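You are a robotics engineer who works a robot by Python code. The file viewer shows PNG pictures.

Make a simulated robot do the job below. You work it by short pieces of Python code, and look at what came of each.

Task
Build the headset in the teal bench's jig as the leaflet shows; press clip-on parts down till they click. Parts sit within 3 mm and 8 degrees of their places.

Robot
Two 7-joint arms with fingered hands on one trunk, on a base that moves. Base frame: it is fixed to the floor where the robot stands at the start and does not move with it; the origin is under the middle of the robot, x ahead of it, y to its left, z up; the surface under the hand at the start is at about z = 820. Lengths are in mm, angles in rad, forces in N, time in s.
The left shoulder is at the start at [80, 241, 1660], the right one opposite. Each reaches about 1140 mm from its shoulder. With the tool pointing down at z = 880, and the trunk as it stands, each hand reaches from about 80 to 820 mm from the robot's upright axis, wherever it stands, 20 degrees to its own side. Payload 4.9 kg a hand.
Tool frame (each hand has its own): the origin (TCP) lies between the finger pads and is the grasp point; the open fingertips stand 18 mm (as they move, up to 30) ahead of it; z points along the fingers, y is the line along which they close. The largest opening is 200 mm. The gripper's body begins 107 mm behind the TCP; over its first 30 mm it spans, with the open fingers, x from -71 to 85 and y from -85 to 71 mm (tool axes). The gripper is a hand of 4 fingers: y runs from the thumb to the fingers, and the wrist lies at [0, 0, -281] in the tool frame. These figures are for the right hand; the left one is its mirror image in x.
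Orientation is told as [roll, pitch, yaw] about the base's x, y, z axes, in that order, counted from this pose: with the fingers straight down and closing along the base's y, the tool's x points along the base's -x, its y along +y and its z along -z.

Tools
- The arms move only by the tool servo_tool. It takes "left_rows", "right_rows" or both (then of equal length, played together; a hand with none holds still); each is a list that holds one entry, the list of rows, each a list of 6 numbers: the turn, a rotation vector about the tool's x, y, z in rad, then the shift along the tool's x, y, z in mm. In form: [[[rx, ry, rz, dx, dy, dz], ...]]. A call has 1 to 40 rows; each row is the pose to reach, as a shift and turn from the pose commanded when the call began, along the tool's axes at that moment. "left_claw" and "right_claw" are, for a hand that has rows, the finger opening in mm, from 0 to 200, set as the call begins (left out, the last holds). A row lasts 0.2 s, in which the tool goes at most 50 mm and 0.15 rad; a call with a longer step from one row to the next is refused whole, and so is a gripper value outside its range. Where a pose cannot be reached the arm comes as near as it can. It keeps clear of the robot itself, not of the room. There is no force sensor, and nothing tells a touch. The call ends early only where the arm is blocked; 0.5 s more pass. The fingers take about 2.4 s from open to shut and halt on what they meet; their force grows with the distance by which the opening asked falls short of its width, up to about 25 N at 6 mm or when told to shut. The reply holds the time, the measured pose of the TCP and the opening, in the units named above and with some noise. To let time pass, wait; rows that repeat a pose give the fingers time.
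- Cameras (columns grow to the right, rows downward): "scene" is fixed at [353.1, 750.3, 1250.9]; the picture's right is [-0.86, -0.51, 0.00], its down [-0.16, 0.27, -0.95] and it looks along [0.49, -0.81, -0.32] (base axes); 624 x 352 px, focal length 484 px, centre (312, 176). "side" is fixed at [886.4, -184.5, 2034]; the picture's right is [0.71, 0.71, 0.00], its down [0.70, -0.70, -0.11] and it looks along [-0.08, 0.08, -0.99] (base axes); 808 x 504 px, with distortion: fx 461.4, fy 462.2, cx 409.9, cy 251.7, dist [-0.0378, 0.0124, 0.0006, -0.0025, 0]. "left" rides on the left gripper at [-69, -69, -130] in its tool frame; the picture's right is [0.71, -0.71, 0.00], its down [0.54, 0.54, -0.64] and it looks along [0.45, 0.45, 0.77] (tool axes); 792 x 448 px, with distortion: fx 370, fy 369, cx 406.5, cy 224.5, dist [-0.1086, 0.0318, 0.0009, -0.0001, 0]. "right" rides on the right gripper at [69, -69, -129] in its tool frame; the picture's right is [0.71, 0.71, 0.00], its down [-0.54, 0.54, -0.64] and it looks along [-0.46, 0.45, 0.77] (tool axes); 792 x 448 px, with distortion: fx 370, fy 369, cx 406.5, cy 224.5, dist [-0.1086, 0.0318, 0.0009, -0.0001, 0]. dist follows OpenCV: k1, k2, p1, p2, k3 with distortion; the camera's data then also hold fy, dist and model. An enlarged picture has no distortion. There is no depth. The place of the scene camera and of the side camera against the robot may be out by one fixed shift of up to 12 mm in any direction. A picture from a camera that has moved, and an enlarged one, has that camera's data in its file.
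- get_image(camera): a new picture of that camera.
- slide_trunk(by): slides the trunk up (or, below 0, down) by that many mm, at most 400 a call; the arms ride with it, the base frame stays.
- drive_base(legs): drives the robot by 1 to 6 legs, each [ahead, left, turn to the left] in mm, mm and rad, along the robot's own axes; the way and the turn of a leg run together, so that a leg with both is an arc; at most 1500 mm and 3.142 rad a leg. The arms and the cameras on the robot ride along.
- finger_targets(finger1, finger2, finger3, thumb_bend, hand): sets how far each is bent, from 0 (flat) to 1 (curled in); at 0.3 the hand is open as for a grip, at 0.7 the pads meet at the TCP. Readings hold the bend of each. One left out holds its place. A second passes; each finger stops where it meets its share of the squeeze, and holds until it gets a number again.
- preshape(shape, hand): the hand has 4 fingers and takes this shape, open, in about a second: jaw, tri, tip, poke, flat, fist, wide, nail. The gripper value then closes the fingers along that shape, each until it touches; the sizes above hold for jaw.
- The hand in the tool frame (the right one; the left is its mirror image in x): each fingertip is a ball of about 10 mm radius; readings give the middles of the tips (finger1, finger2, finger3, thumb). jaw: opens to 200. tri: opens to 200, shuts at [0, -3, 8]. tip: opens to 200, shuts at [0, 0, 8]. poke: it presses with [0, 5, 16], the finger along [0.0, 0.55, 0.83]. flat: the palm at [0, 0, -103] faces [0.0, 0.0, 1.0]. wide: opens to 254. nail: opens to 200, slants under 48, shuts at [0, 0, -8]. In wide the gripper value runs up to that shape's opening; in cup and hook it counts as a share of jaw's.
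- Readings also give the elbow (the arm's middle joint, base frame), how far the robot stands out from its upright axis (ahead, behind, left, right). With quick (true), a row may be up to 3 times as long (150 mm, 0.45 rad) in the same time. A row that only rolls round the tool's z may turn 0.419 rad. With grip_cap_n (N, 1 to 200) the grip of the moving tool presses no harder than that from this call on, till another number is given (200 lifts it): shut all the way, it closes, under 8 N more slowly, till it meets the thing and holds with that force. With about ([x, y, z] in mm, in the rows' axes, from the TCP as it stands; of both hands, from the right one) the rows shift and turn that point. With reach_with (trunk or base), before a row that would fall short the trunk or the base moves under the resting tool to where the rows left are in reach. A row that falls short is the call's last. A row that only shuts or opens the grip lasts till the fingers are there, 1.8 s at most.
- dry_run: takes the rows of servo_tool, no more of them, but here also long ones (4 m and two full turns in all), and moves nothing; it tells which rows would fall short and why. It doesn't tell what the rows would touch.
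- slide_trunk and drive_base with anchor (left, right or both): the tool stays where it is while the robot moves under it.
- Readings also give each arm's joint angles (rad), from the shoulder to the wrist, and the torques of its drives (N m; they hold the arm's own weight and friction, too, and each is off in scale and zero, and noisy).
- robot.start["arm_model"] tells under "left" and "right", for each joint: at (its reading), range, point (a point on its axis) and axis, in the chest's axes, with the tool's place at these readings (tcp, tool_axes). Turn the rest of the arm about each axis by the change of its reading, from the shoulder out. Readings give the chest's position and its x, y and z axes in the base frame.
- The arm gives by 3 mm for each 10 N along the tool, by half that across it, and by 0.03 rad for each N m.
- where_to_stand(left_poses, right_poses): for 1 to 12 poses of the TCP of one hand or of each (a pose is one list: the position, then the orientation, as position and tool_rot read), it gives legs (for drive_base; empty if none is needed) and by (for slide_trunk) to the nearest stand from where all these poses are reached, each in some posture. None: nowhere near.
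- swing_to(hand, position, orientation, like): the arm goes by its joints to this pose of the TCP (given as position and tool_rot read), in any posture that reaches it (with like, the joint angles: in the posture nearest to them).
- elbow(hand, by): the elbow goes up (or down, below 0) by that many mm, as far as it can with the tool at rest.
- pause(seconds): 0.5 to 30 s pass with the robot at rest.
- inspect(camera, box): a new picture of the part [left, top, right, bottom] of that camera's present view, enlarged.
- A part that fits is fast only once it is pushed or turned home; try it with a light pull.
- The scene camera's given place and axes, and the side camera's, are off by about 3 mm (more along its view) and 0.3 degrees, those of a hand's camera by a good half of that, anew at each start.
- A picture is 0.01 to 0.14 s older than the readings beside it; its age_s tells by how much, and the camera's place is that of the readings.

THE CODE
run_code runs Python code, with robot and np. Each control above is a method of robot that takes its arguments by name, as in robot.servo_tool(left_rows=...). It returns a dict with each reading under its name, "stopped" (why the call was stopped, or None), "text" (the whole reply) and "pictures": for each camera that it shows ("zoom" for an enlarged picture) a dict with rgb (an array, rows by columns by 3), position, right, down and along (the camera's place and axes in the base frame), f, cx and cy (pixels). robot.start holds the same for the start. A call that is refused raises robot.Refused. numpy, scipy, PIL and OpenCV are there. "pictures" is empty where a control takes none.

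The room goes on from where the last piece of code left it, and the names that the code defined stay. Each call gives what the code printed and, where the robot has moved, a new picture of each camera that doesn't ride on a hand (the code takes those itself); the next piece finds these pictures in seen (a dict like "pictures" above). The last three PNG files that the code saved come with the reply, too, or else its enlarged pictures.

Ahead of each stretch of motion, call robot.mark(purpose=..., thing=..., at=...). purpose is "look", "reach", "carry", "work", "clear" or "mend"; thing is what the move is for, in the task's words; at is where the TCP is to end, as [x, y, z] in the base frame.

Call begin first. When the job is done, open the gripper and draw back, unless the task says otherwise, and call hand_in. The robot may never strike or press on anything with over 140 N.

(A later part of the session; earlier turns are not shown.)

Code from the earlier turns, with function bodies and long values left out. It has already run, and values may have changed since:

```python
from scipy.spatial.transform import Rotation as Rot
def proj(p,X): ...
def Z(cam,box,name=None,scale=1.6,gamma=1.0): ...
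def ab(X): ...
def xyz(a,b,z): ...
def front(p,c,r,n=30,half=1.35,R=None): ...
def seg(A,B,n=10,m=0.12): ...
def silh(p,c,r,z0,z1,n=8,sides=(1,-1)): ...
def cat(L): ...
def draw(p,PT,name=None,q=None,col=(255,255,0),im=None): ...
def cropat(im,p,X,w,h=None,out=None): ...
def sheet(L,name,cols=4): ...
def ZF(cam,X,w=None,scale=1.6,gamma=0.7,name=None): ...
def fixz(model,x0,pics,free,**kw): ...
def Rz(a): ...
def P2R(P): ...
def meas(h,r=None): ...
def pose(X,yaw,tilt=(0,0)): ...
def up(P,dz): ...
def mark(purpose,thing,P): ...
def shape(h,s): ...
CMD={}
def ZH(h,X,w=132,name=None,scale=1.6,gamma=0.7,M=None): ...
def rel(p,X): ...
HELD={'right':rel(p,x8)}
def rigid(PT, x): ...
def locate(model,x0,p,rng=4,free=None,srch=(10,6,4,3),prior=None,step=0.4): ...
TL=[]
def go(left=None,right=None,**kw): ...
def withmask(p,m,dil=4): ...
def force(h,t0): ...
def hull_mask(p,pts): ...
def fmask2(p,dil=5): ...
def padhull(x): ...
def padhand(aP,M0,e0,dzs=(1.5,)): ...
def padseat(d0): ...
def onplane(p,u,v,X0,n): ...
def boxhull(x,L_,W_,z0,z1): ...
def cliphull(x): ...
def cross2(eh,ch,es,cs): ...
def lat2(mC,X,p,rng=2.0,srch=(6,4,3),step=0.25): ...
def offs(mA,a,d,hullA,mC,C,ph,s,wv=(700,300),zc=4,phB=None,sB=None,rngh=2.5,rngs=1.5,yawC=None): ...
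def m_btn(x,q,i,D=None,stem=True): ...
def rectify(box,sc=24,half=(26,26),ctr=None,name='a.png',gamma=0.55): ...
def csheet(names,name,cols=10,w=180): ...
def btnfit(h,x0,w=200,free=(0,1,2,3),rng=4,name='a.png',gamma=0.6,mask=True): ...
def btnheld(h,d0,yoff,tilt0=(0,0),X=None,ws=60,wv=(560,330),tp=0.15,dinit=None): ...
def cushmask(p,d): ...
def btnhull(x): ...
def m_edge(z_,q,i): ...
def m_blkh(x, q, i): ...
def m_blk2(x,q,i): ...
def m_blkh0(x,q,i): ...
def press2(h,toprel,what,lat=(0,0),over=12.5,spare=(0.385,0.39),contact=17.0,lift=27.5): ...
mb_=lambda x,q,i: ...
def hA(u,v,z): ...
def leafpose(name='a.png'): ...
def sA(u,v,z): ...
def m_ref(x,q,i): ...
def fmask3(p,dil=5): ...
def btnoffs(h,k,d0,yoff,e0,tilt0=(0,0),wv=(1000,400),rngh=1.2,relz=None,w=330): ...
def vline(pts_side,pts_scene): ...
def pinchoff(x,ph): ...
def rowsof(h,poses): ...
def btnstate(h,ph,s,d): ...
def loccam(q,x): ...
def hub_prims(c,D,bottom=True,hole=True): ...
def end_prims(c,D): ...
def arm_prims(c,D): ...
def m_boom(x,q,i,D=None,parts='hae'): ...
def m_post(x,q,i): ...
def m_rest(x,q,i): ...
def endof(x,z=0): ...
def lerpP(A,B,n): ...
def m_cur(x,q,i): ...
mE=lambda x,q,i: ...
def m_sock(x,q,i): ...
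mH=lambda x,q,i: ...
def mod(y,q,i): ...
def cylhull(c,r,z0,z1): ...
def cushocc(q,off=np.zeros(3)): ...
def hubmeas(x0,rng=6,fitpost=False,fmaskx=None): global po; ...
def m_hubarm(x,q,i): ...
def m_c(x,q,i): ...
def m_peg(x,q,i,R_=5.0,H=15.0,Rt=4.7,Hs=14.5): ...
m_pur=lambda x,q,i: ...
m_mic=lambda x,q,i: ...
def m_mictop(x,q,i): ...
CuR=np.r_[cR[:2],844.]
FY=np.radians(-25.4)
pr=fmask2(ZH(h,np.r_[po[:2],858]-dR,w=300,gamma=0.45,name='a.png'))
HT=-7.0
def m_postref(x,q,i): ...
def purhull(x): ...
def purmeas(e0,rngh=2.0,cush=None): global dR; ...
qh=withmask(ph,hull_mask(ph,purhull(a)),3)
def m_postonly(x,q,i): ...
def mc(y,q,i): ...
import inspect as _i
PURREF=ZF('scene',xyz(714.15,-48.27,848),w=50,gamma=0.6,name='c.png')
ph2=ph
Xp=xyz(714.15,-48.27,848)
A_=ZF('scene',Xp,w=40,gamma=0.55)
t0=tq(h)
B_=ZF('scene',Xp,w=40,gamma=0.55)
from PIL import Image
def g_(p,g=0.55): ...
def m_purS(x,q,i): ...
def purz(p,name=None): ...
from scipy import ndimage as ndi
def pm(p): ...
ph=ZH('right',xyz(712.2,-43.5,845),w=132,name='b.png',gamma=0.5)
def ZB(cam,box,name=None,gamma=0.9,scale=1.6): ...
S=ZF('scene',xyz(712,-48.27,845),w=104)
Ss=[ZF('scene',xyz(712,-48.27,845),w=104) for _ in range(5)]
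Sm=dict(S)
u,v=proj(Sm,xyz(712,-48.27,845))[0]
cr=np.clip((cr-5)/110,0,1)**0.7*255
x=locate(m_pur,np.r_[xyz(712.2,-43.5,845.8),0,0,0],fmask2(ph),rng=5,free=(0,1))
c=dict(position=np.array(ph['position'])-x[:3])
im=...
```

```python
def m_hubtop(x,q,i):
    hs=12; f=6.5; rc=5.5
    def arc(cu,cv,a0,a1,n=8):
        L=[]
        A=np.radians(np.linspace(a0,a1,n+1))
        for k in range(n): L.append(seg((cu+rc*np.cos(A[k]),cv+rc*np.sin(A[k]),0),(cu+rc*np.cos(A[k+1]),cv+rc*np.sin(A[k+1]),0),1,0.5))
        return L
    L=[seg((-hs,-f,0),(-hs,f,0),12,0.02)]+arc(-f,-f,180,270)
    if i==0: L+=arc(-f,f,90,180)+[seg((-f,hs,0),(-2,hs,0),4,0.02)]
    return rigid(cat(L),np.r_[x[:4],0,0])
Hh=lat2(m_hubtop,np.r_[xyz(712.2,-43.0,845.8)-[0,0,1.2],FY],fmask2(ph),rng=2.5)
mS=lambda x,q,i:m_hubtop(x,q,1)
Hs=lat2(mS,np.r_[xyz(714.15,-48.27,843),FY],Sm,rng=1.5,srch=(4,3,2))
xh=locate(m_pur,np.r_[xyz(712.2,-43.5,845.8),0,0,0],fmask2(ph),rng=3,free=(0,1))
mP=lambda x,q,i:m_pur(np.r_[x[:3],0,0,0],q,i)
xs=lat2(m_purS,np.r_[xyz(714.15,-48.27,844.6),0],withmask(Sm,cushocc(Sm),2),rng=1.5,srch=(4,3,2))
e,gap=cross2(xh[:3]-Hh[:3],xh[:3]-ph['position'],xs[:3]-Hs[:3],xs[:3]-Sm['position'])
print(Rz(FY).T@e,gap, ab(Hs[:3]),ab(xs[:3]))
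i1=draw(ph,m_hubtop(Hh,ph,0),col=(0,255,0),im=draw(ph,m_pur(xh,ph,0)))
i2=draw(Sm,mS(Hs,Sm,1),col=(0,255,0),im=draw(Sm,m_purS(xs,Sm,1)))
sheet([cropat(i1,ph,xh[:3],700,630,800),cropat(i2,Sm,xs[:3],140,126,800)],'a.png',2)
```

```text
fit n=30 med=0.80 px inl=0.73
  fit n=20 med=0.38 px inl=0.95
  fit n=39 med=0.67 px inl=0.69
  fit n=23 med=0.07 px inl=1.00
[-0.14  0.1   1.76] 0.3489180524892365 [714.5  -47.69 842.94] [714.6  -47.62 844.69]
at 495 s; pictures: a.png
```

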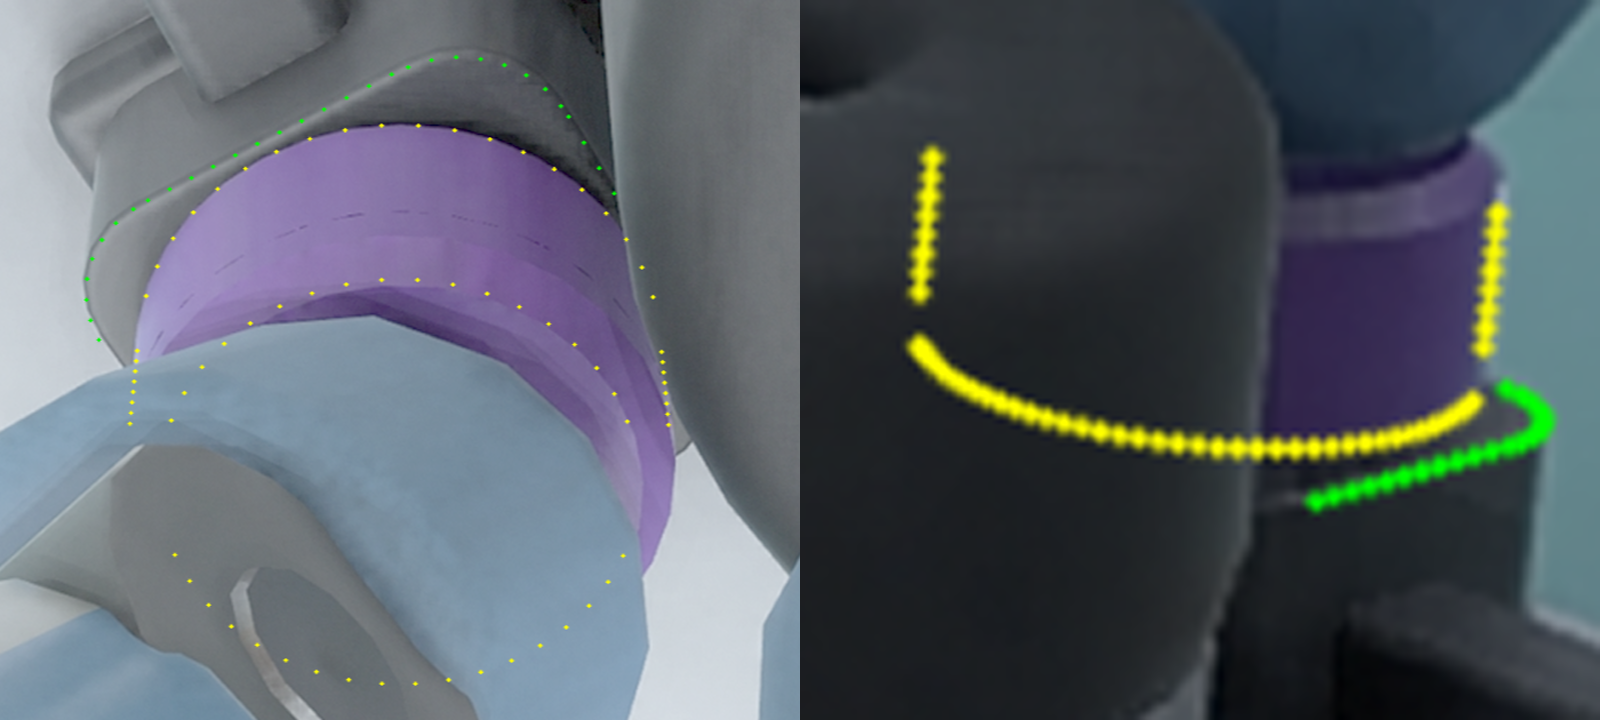

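```python
h='right'
def purbot(p):
    M=pm(p); out=[]
    for du in (1,3):
        d=np.array(p['position'])-Xp; d[2]=0; d/=np.linalg.norm(d); s=np.cross([0,0,1],d)
        base=Xp+d*np.sqrt(11.9**2-(du+2)**2)+s*(du+2)
        zs=np.arange(839,850,0.05); uvp=proj(p,np.c_[np.tile(base[:2],(len(zs),1)),zs])
        v=ndi.map_coordinates(M,[uvp[:,1],uvp[:,0]],order=1)
        lo,hi=v[:30].mean(),v[-30:].mean(); k=np.argmax(v>(lo+hi)/2); out.append(round(float(zs[k]),2))
    return out
P=up(CMD[h],-8)
r=go(right=[(P,4,0)],hold=1,grip_cap_n=200)
print(force(h,t0), r['right_fingertips'])
C_=ZF('scene',Xp,w=40,gamma=0.55); print(purbot(C_))
Image.fromarray(np.hstack([g_(B_),g_(C_)])).resize((1800,int(1800*A_['rgb'].shape[0]/A_['rgb'].shape[1]/2)),Image.LANCZOS).save('a.png')
```

```text
t495.9 right abz [710.04 -46.68 872.7 ] yaw -100.1 err [-7.08  0.98 19.2 ] [-4. -4. -2.] w 0.2 q [ 0.06 -0.19 -0.3   1.93 -0.06 -1.75 -0.22] chest z 1565.8
   fk-true [-12.27   1.93  17.93]  read-true [-8.23 -0.08 14.54]
(np.float64(-46.816361161078206), array([ 24.51,  -5.73, -61.12])) [[34.1, -0.2, -38.9], [-0.1, 33.5, -38.4], [-34.3, -0.4, -38.5], [0.4, 5.5, 5.3]]
[844.65, 844.8]
at 496 s; pictures: scene, side, a.png
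```

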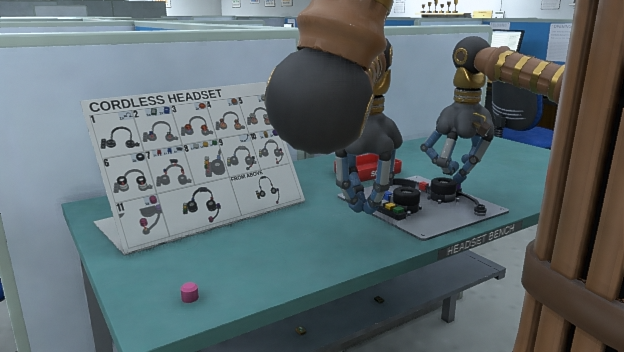

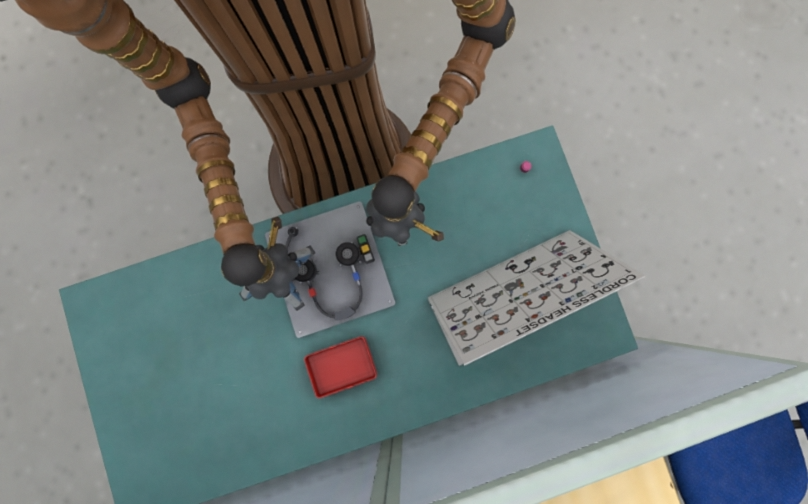

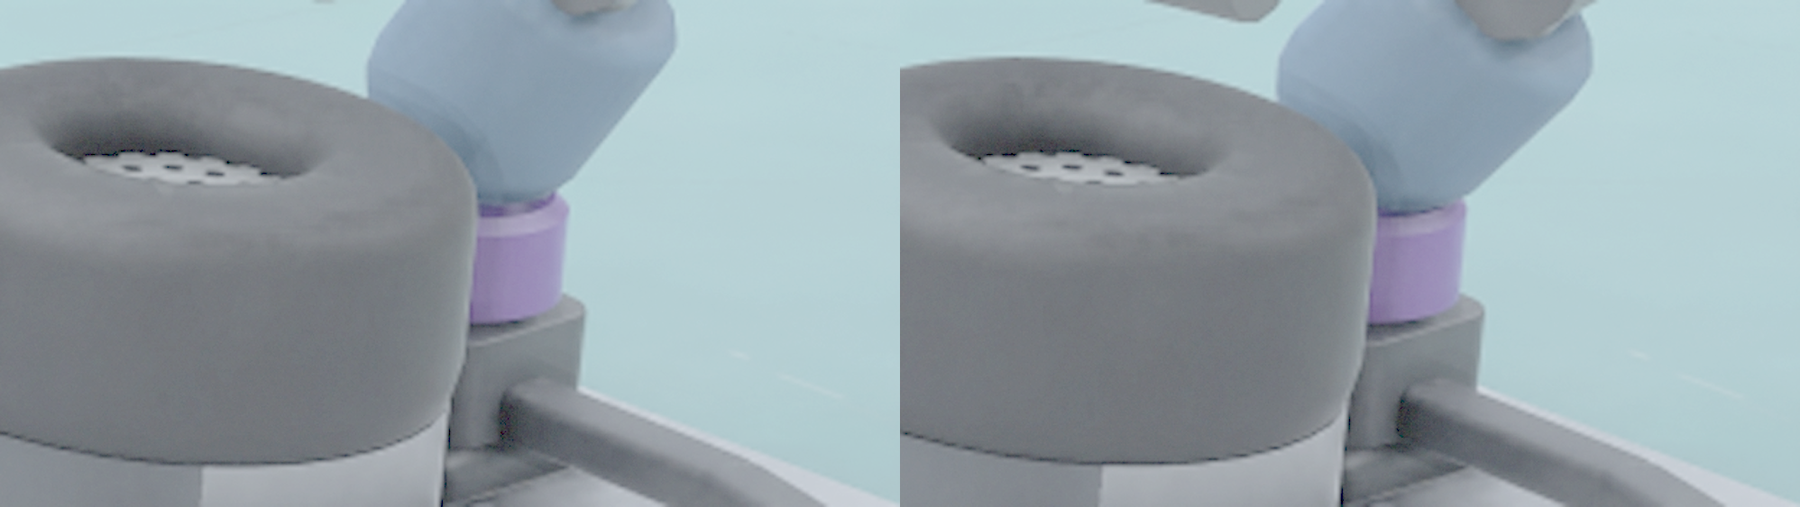

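```python
h='right'
P=CMD[h].copy(); P[2]=906
P1=CMD[h].copy(); P1[2]=882
mark('clear','purple cap',P)
r=go(right=[(P1,10,3),(P,20,0)])
D_=ZF('scene',Xp,w=40,gamma=0.55); print(purbot(D_))
ph=ZH('right',xyz(712.2,-43.5,848),w=132,name='b.png',gamma=0.5)
# leaflet, panel 11, averaged
L=[Z('scene',[135,196,187,225],None,1.6,1.0) for _ in range(6)]
im=np.mean([l['rgb'].astype(float) for l in L],0); print(im.shape)
Image.fromarray(np.clip(im*1.5,0,255).astype(np.uint8)).resize((1500,int(1500*im.shape[0]/im.shape[1])),Image.BICUBIC).save('a.png')
```

```text
t497.4 right abz [714.03 -45.04 905.9 ] yaw -100.0 err [-2.78  0.68 -0.1 ] [-1.  0. -1.] w 0.2 q [ 0.05 -0.18 -0.3   2.01 -0.06 -1.84 -0.21] chest z 1564.5
   fk-true [-7.17  2.22 -3.35]  read-true [-4.24  1.56 -4.77]
[840.0, 843.9]
(563, 998, 3)
at 497 s; pictures: scene, side, b.png, a.png
```

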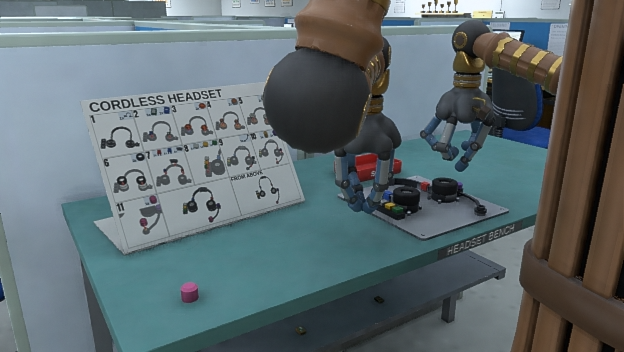

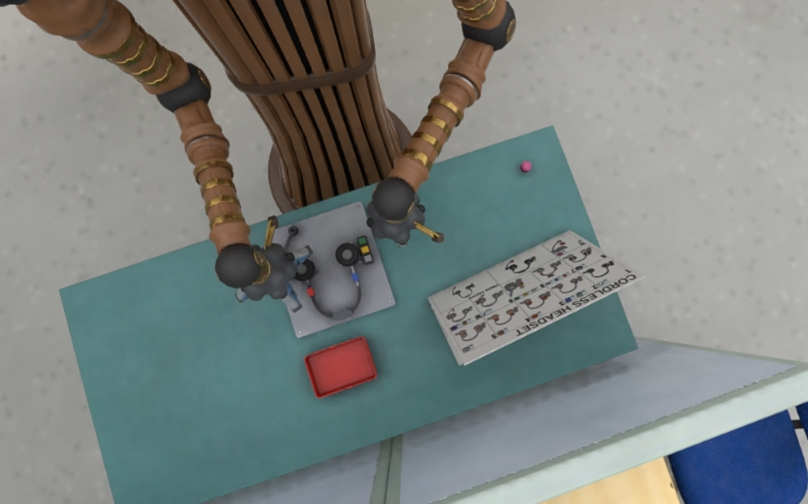

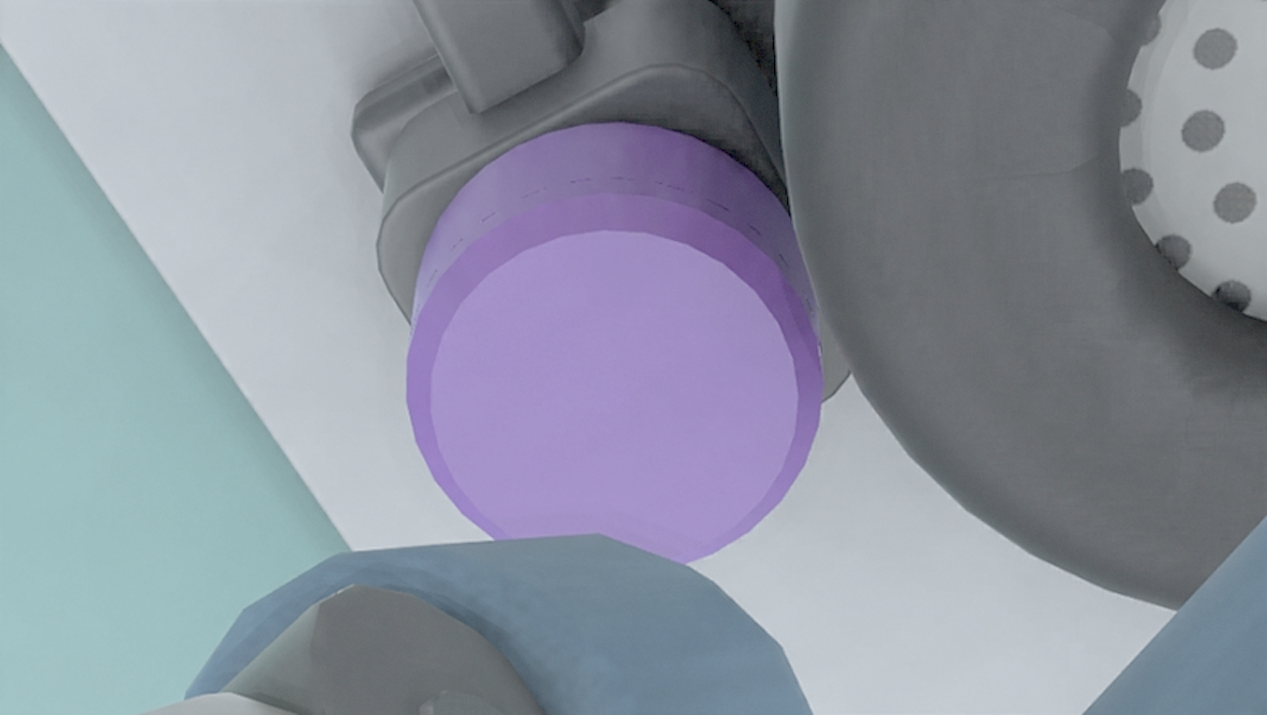

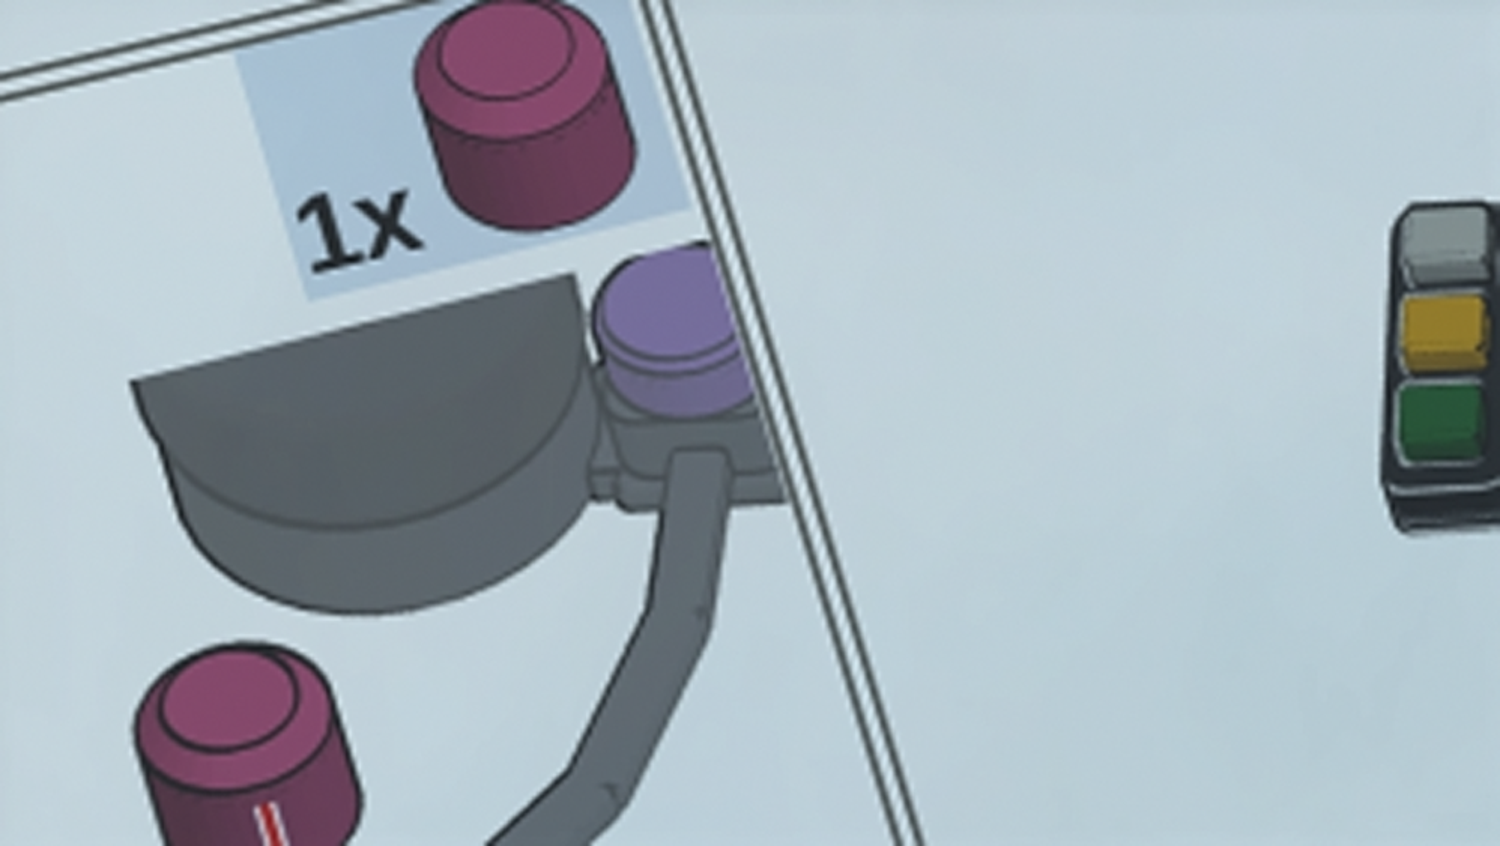

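```python
def avg(fn,n=4):
    L=[fn() for _ in range(n)]; q={k:v for k,v in L[0].items() if not k.startswith('_')}; q['rgb']=np.mean([l['rgb'].astype(float) for l in L],0).round().astype(np.uint8); return q
def purgap(ph,name='a.png'):
    Sm=avg(lambda:ZF('scene',xyz(712,-48.27,845),w=104))
    xh=locate(m_pur,np.r_[xyz(712.2,-43.5,845.8),0,0,0],fmask2(ph),rng=5,free=(0,1))
    Hh=lat2(m_hubtop,np.r_[xh[:3]-[0,0,1.0],FY],withmask(fmask2(ph),hull_mask(ph,cylhull(xh,11.9,xh[2],xh[2]+10)),3),rng=2.0)
    xs=lat2(m_purS,np.r_[xyz(714.15,-48.27,844.2),0],withmask(Sm,cushocc(Sm),8),rng=3,srch=(4,3,2))
    Hs=lat2(mS,np.r_[xs[:3]-[0,0,1.0],FY],withmask(Sm,hull_mask(Sm,cylhull(xs,11.9,xs[2],xs[2]+10)),1),rng=1.5,srch=(4,3,2))
    e,gap=cross2(xh[:3]-Hh[:3],xh[:3]-ph['position'],xs[:3]-Hs[:3],xs[:3]-Sm['position'])
    print('cap-hub',Rz(FY).T@e,gap, ab(Hs[:3]),ab(xs[:3]))
    i1=draw(ph,m_hubtop(Hh,ph,0),col=(0,255,0),im=draw(ph,m_pur(xh,ph,0)))
    u,v=proj(Sm,xyz(712,-48.27,845))[0]
    cr=Sm['rgb'][int(v-45):int(v+45),int(u-55):int(u+55)].astype(float); cr=np.clip((cr-5)/110,0,1)**0.7*255
    Image.fromarray(cr.astype(np.uint8)).resize((1210,990),Image.BICUBIC).save('b.png')
    i2=draw(Sm,mS(Hs,Sm,1),col=(0,255,0),im=draw(Sm,m_purS(xs,Sm,1)))
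    sheet([cropat(i1,ph,xh[:3],700,630,800),cropat(i2,Sm,xs[:3],140,126,800)],name,2)
purgap(ph)
Image.fromarray(np.hstack([g_(C_),g_(D_)])).resize((1800,int(1800*A_['rgb'].shape[0]/A_['rgb'].shape[1]/2)),Image.LANCZOS).save('c.png')
```

```text
fit n=65 med=1.15 px inl=0.65
  fit n=30 med=0.77 px inl=0.70
  fit n=25 med=0.15 px inl=1.00
  fit n=20 med=0.18 px inl=1.00
cap-hub [-0.16 -0.23  1.61] 0.6569922825077074 [712.45 -50.38 842.34] [712.63 -50.5  843.97]
at 497 s; pictures: b.png, a.png, c.png
```

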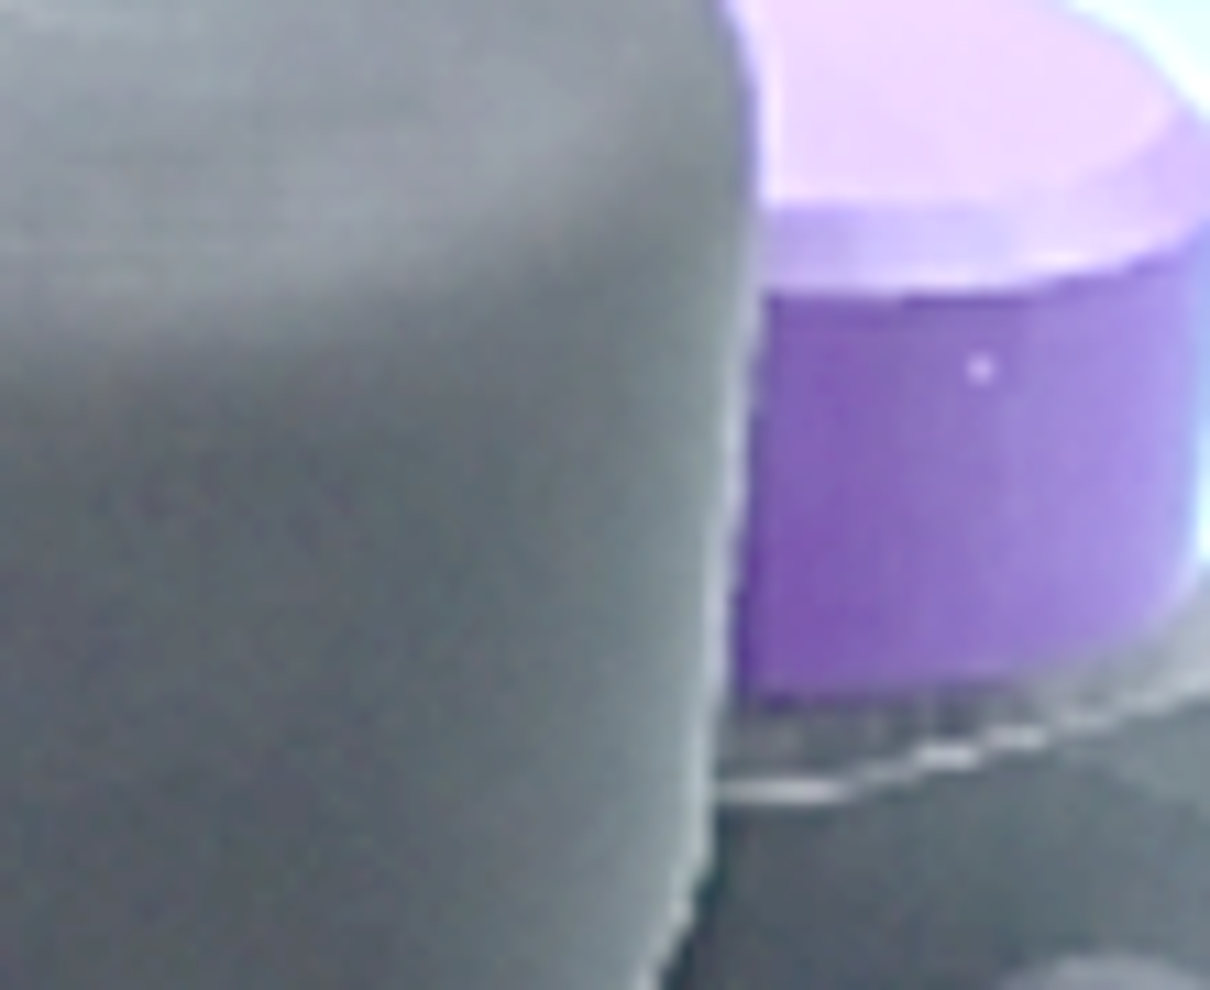

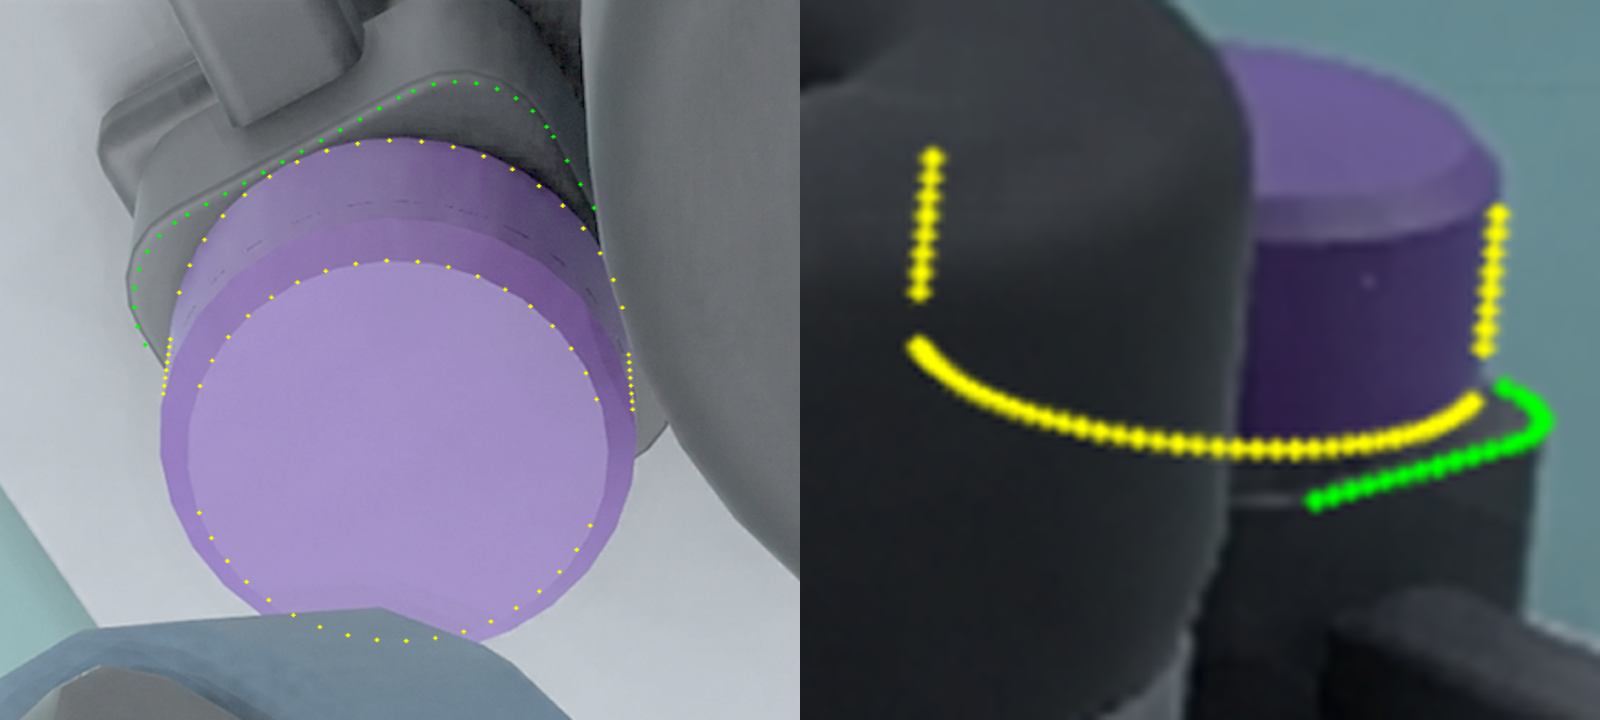

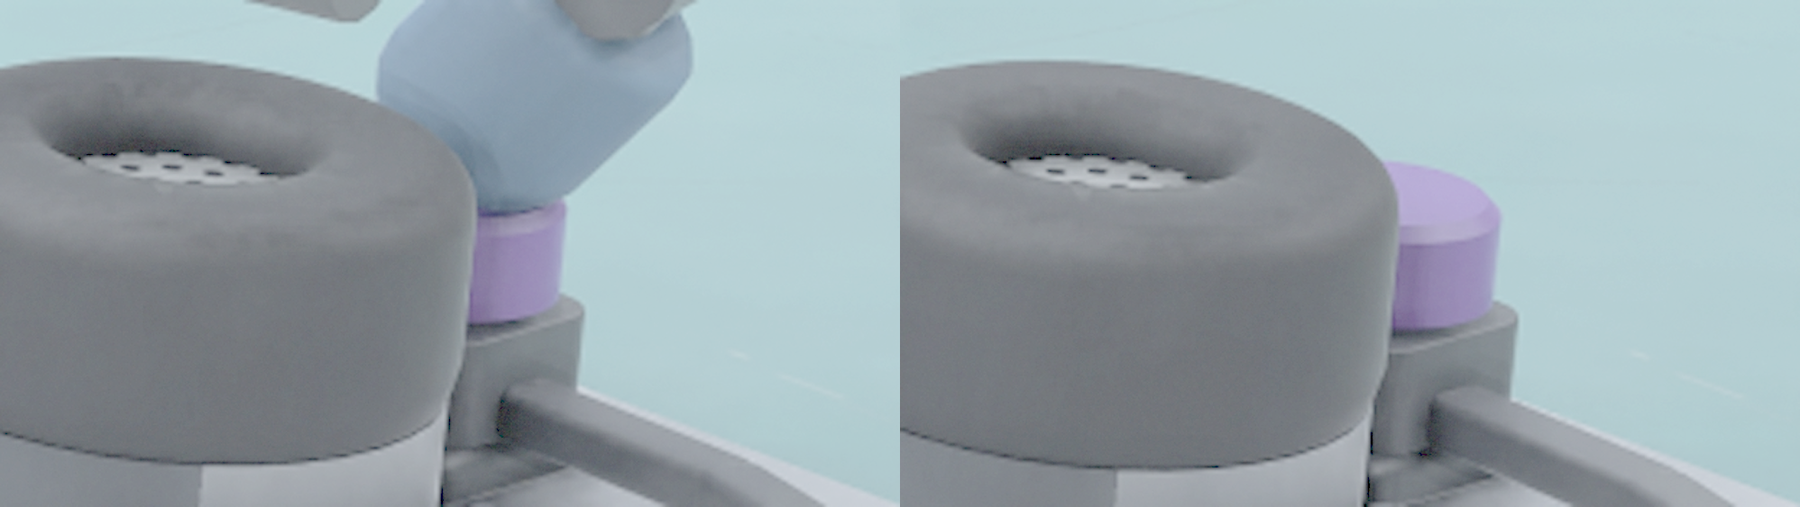

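```python
pa=avg(lambda:ZH('right',xyz(711,-45,853),w=132,gamma=0.5),5)
x=locate(m_pur,np.r_[xyz(712.2,-43.5,845.8),0,0,0],fmask2(pa),rng=5,free=(0,1,2))
print(ab(x[:3]),rel(pa,x[:3]))
G=ndi.gaussian_filter(pa['rgb'].astype(float).sum(2),0.8)
th=np.radians(np.arange(0,360,0.5)); rr=np.arange(9.6,11.2,0.02); out=[]
for t in th:
    d=Rz(FY+t)@np.array([1,0,0.]); X=x[:3]+[0,0,10.9]+rr[:,None]*d; uvp=proj(pa,X)
    v=ndi.map_coordinates(G,[uvp[:,1],uvp[:,0]],order=1); g=np.abs(np.gradient(ndi.gaussian_filter1d(v,2))); w=np.clip(g-0.6*g.max(),0,None)
    out.append(((w*rr).sum()/w.sum(),g.max()))
out=np.array(out); ok=out[:,1]>0.5*np.median(out[:,1])
r_=out[:,0]; hp=r_-ndi.gaussian_filter1d(r_,20,mode='wrap'); ok&=np.abs(hp)<0.15
for n in (16,20,24,28,32,36,48):
    c=(hp*np.exp(-1j*n*th))[ok].mean()*2; print(n,round(abs(c),4),'vertex at',round(np.degrees(-np.angle(c))/n,2))
# unwrap the side wall
T=np.radians(np.arange(60,240,0.15)); Zs=np.arange(11,-2.5,-0.03)
TT,ZZ=np.meshgrid(T,Zs); X=np.c_[(x[0]+11.9*np.cos(TT+FY)).ravel(),(x[1]+11.9*np.sin(TT+FY)).ravel(),(x[2]+ZZ).ravel()]
uvp=proj(pa,X); U=np.stack([ndi.map_coordinates(pa['rgb'][...,c].astype(float),[uvp[:,1],uvp[:,0]],order=1).reshape(TT.shape) for c in range(3)],-1)
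U=np.clip((U-ndi.gaussian_filter(U,(40,40,0)))*6+128,0,255).astype(np.uint8)
for a_ in range(60,240,15): U[:14,int((a_-60)/0.15)]=[255,0,0] if a_%90==0 else [0,0,0]
Image.fromarray(U).save('a.png')
Hh=fixz(m_hubtop,np.r_[x[:3]-[0,0,1.5],FY],[withmask(fmask2(pa),hull_mask(pa,cylhull(x,11.9,x[2],x[2]+10)),3)],(0,1,3)); print('hub yaw-FY',np.degrees(Hh[3]-FY))
```

```text
fit n=64 med=0.70 px inl=0.86
[709.3  -43.4  846.99] [ 2.96 -4.08 58.91]
16 0.0059 vertex at -8.97
20 0.0025 vertex at -4.27
24 0.0029 vertex at 5.52
28 0.0229 vertex at -1.33
32 0.0038 vertex at -4.65
36 0.0032 vertex at -2.5
48 0.0037 vertex at -1.82
  fit n=31 med=0.42 px inl=0.81
hub yaw-FY -1.0414008906162855
at 497 s; pictures: a.png
```

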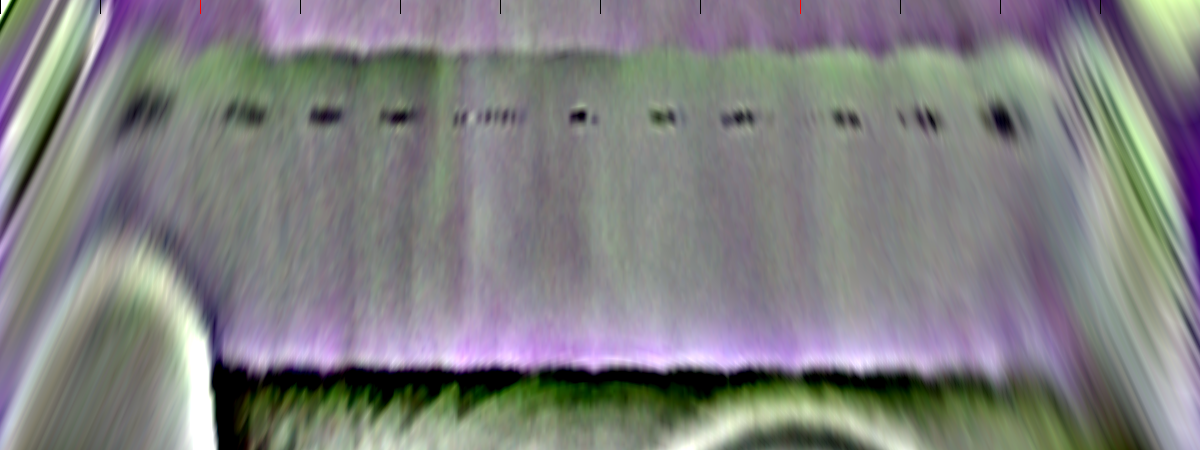

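```python
def scan(o,nm,d=0):
    if isinstance(o,dict) and 'rgb' in o:
        if 'M' in o: print(nm,o.get('h'),ab(o['M'][:3]).round(1),round(np.degrees(o['M'][5]),1),o['rgb'].shape,round(o['f']))
    elif d<2 and isinstance(o,dict) and len(o)<200:
        for k,v in o.items(): scan(v,nm+'[%r]'%(k,),d+1)
    elif d<2 and isinstance(o,(list,tuple)) and len(o)<100:
        for k,v in enumerate(o): scan(v,nm+'[%d]'%k,d+1)
for k,v in list(globals().items()):
    if not k.startswith('__'): scan(v,k)
for t in TL[-32:]:
    print(t[0],round(t[1],1),np.round(t[2][:3],1),round(np.degrees(t[2][5]),1))
```

```text
pa right [714.  -45.  905.9] -100.0 (715, 1267, 3) 3426
p2 right [711.6 -48.2 904.9] -100.1 (715, 1267, 3) 1743
pr right [711.1 -45.2 877.4] -100.1 (715, 1267, 3) 1509
pl left [681.1 264.9 841.7] -299.9 (715, 1267, 3) 2872
pg left [1096.3  157.   874.8] -71.6 (715, 1267, 3) 3426
pw left [1122.9  580.8  872. ] -101.9 (715, 1267, 3) 604
ph right [714.  -45.  905.9] -100.0 (715, 1267, 3) 3426
ph2 right [711.6 -48.2 904.9] -100.1 (715, 1267, 3) 2516
pA right [852.4  58.8 873.3] -116.7 (715, 1267, 3) 1279
pB right [852.4  58.8 873.3] -116.7 (715, 1267, 3) 1738
pAm right [852.4  58.8 873.3] -116.7 (715, 1267, 3) 1279
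phB left [711.8 166.2 895.2] -114.6 (715, 1267, 3) 1501
qh right [711.1 -45.2 877.4] -100.1 (715, 1267, 3) 1501
ph0 left [1082.5  138.9  836.7] -119.8 (715, 1267, 3) 2098
phE left [735.  395.1 855.8] -114.2 (715, 1267, 3) 3317
phH left [602.  -10.3 879.8] -290.7 (715, 1267, 3) 1772
left 455.0 [  0.1   0.2 -18.5] 0.0
left 456.1 [0. 0. 0.] 0.0
left 458.2 [ 77.  -88.6  45.7] -6.9
left 462.3 [  4.2  -0.3 -28. ] 0.0
left 463.4 [  0.    0.  -17.5] 0.0
left 464.5 [ 0.   0.  16.5] 0.0
left 466.5 [  0.    0.  -17.5] 0.0
left 467.0 [ 0.   0.  -2.5] 0.0
left 471.0 [107.8 286.   37.2] -3.6
right 471.0 [-22.9 187.3 -50.4] 19.1
left 474.9 [  1.4   2.4 -27. ] 0.0
right 474.9 [ -2.3  -2.4 -29. ] 0.0
right 476.5 [  0.6   0.1 -27.3] 0.0
left 477.5 [  1.4  -1.2 -15.8] 0.0
right 477.5 [ 0.3 -0.  -1.4] 0.0
right 479.0 [0. 0. 0.] 0.0
left 480.1 [-3.5 -0.1 -2.2] 0.0
right 480.1 [ 0.  0. 22.] 0.0
left 481.4 [0. 0. 0.] 0.0
left 483.7 [ 0.  0. 45.] 0.0
right 483.7 [142.5  28.6  31.5] -3.1
right 484.6 [  1.8   0.4 -15.4] 0.0
right 485.5 [ 1.4  0.9 -3.9] 0.0
right 485.9 [-1.3 -0.2 -0.4] 0.0
right 487.2 [ 0.1 -0.  -4.5] 0.0
right 487.7 [ 0.4 -0.1 -2.4] 0.0
right 489.2 [0. 0. 0.] 0.0
right 490.5 [-2.8 -3.5 52. ] 0.4
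right 493.1 [  2.8   1.5 -24.5] 0.0
right 494.8 [  0.   0. -19.] 0.0
right 495.9 [ 0.  0. -8.] 0.0
right 497.4 [ 0.   0.  52.5] 0.0
at 497 s; pictures: none, as the robot has not moved
```

```python
def unwrap(p,x,T0=60,T1=240):
    T=np.radians(np.arange(T0,T1,0.15)); Zs=np.arange(11,-1,-0.06)
    Rm=Rot.from_rotvec([x[4],x[5],0]).as_matrix()
    TT,ZZ=np.meshgrid(T,Zs); X=np.c_[(11.9*np.cos(TT+FY)).ravel(),(11.9*np.sin(TT+FY)).ravel(),ZZ.ravel()]@Rm.T+x[:3]
    uvp=proj(p,X); U=np.stack([ndi.map_coordinates(p['rgb'][...,c].astype(float),[uvp[:,1],uvp[:,0]],order=1).reshape(TT.shape) for c in range(3)],-1)
    U=np.clip((U-ndi.gaussian_filter(U,(10,20,0)))*6+128,0,255).astype(np.uint8)
    for a_ in range(T0,T1,15): U[:14,int((a_-T0)/0.15)]=[255,0,0] if a_%90==0 else [0,0,0]
    return U
def phase28(p,x):
    G=ndi.gaussian_filter(p['rgb'].astype(float).sum(2),0.6); Rm=Rot.from_rotvec([x[4],x[5],0]).as_matrix()
    th=np.radians(np.arange(0,360,0.5)); rr=np.arange(9.6,11.2,0.02); out=[]
    for t in th:
        d=Rz(FY+t)@np.array([1,0,0.]); X=x[:3]+(np.array([0,0,10.9])+rr[:,None]*d)@Rm.T; uvp=proj(p,X)
        v=ndi.map_coordinates(G,[uvp[:,1],uvp[:,0]],order=1); g=np.abs(np.gradient(ndi.gaussian_filter1d(v,2))); w=np.clip(g-0.6*g.max(),0,None)+1e-9
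        out.append(((w*rr).sum()/w.sum(),g.max()))
    out=np.array(out); ok=out[:,1]>0.5*np.median(out[:,1]); r_=out[:,0]; hp=r_-ndi.gaussian_filter1d(r_,20,mode='wrap'); ok&=np.abs(hp)<0.12
    c=(hp*np.exp(-1j*28*th))[ok].mean()*2; return round(abs(c),4),round(np.degrees(-np.angle(c))/28,2)
Us=[]
for nm,p,x0 in (('held',pr,np.r_[pr['M'][:3]+P2R(pr['M'])@HELD['right'],0,0,0]),('held q',qh,np.r_[qh['M'][:3]+P2R(qh['M'])@HELD['right'],0,0,0]),('free',ph2,np.r_[xyz(712.2,-43.5,845.8),0,0,0]),('now',pa,x)):
    xx=locate(m_pur,x0,fmask2(p),rng=4,free=(0,1,2)); print(nm,rel(p,xx[:3]),phase28(p,xx)); Us.append(unwrap(p,xx))
Image.fromarray(np.vstack(Us)).save('a.png')
Image.fromarray(g_(pr,0.7)).save('b.png')
```

```text
fit n=40 med=0.52 px inl=0.78
held [ 1.32 -2.2   4.14] (np.float64(0.019), np.float64(-1.67))
  fit n=40 med=0.62 px inl=0.80
held q [ 1.24 -2.11  4.3 ] (np.float64(0.0133), np.float64(-1.99))
  fit n=67 med=0.49 px inl=0.97
free [ 4.47  1.92 59.22] (np.float64(0.0202), np.float64(0.38))
  fit n=64 med=0.70 px inl=0.86
now [ 2.96 -4.08 58.91] (np.float64(0.0228), np.float64(-1.32))
at 497 s; pictures: a.png, b.png
```

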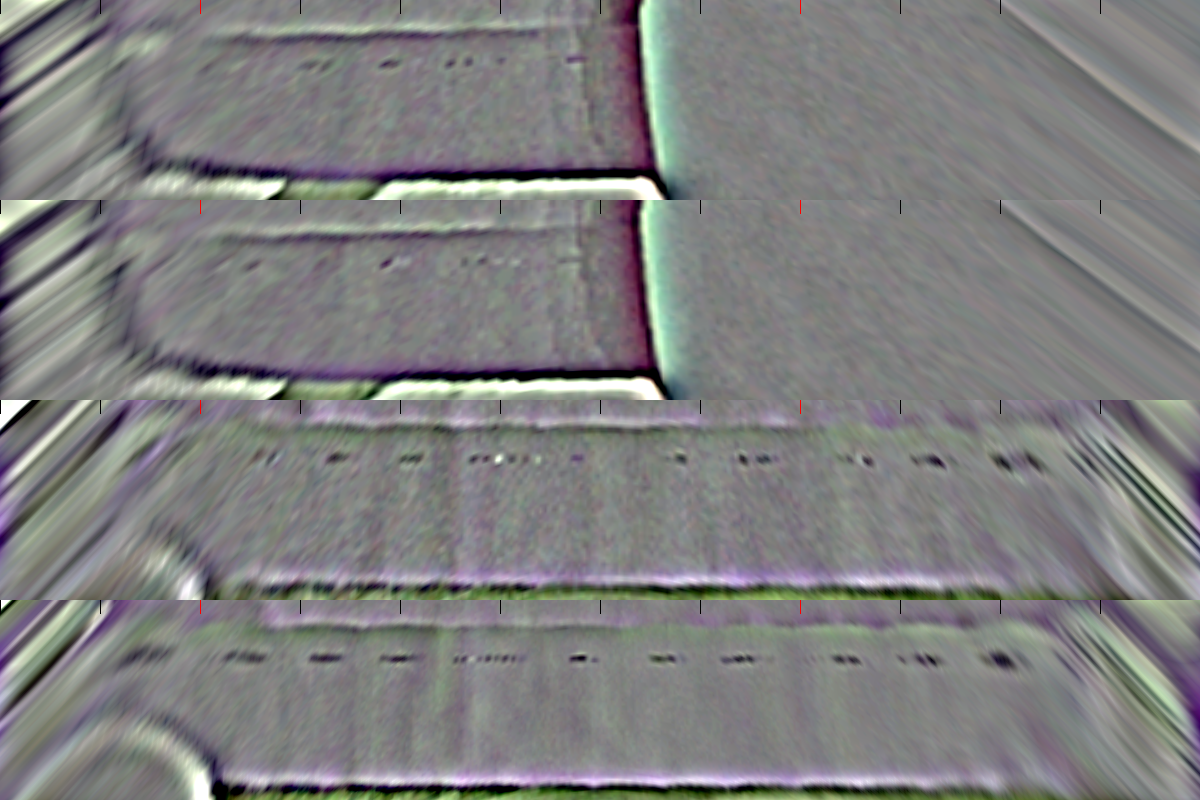

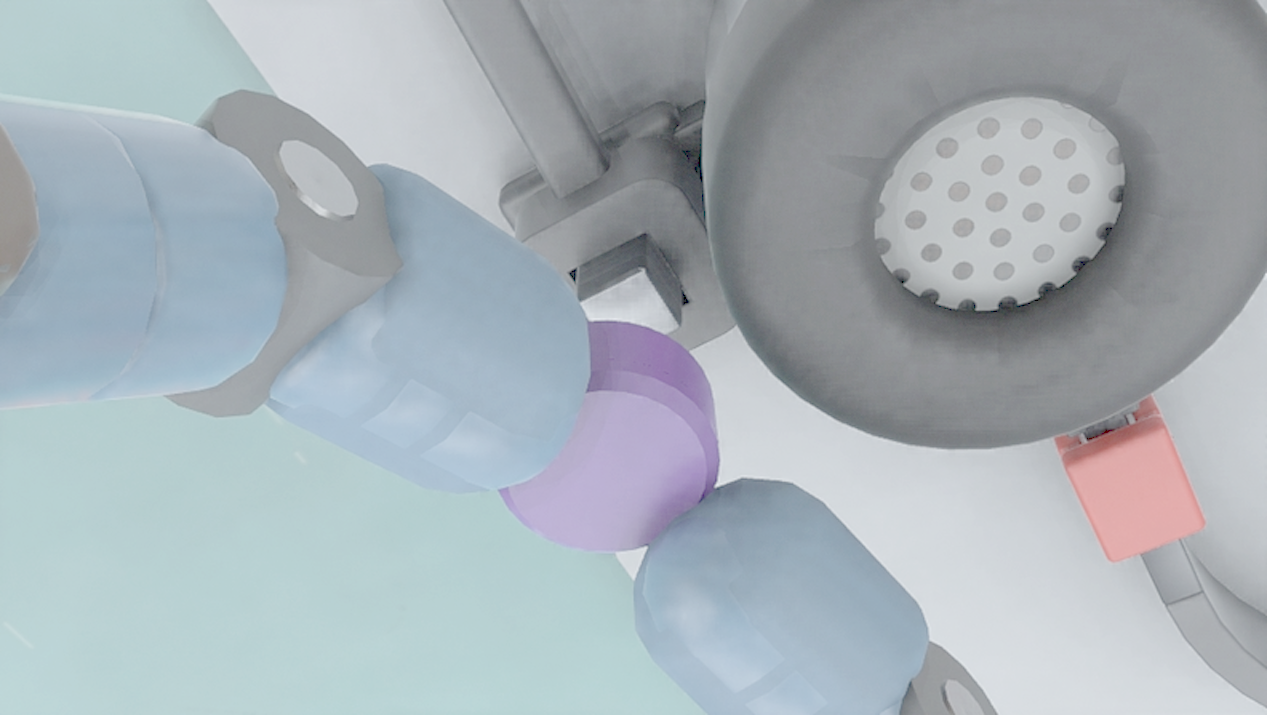

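```python
h='right'
Xc=x[:3].copy()   # cap bottom in the hand's frame
Pg=pose(Xc,np.radians(-100)); Pg[:3]-=P2R(Pg)@np.array([1.5,0,2.8])
mark('reach','purple cap',Pg)
print(ab(Pg[:3]), ab(CMD[h][:3]), ab(meas(h)[:3]))
shape(h,'nail')
off=CMD[h][:3]-meas(h)[:3]
Ph=Pg.copy(); Ph[:3]+=off; Ph[2]=Pg[2]+24
r=go(right=[(up(Ph,18),3,3),(Ph,5,0)],rc=38,grip_cap_n=200)
print(r['right_fingertips'])
ph=ZH(h,Xc+[0,0,6],w=260,name='b.png')
x=locate(m_pur,np.r_[Xc,0,0,0],fmask2(ph),rng=5,free=(0,1,2)); print(ab(x[:3]),rel(ph,x[:3]))
draw(ph,m_pur(x,ph,0),'b.png')
p1=ZF('scene',xyz(714.15,0,860),w=150,name='a.png')
```

```text
[709.72 -44.84 849.79] [716.82 -44.41 906.  ] [714.03 -45.04 905.9 ]
t498.3 right abz [714.07 -45.13 905.6 ] yaw -100.0 err [-2.78  0.58 -0.4 ] [-1.  0. -1.] w 193.3 q [ 0.06 -0.18 -0.3   2.01 -0.06 -1.84 -0.21] chest z 1564.6
[[139.0, -0.4, -7.4], [0.1, 108.8, 8.2], [-144.1, 0.5, -10.1], [-0.4, -107.3, 9.1]] [0.09, 0.31, 0.0, 0.31]
t500.7 right abz [709.73 -46.05 871.8 ] yaw -100.0 err [-3.31 -0.51 -1.99] [-1.  0. -1.] w 61.1 q [ 0.06 -0.2  -0.29  1.94 -0.06 -1.75 -0.22] chest z 1564.6
   fk-true [-6.59 -0.04 -4.26]  read-true [-4.19  0.26 -6.66]
[[146.4, -0.6, -13.8], [-0.7, 33.7, -4.2], [-139.9, -0.2, -8.3], [-0.7, -47.7, 6.7]]
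  fit n=68 med=0.50 px inl=0.76
[708.43 -42.56 847.34] [ 3.74 -0.27 24.46]
at 501 s; pictures: scene, side, b.png, a.png
```

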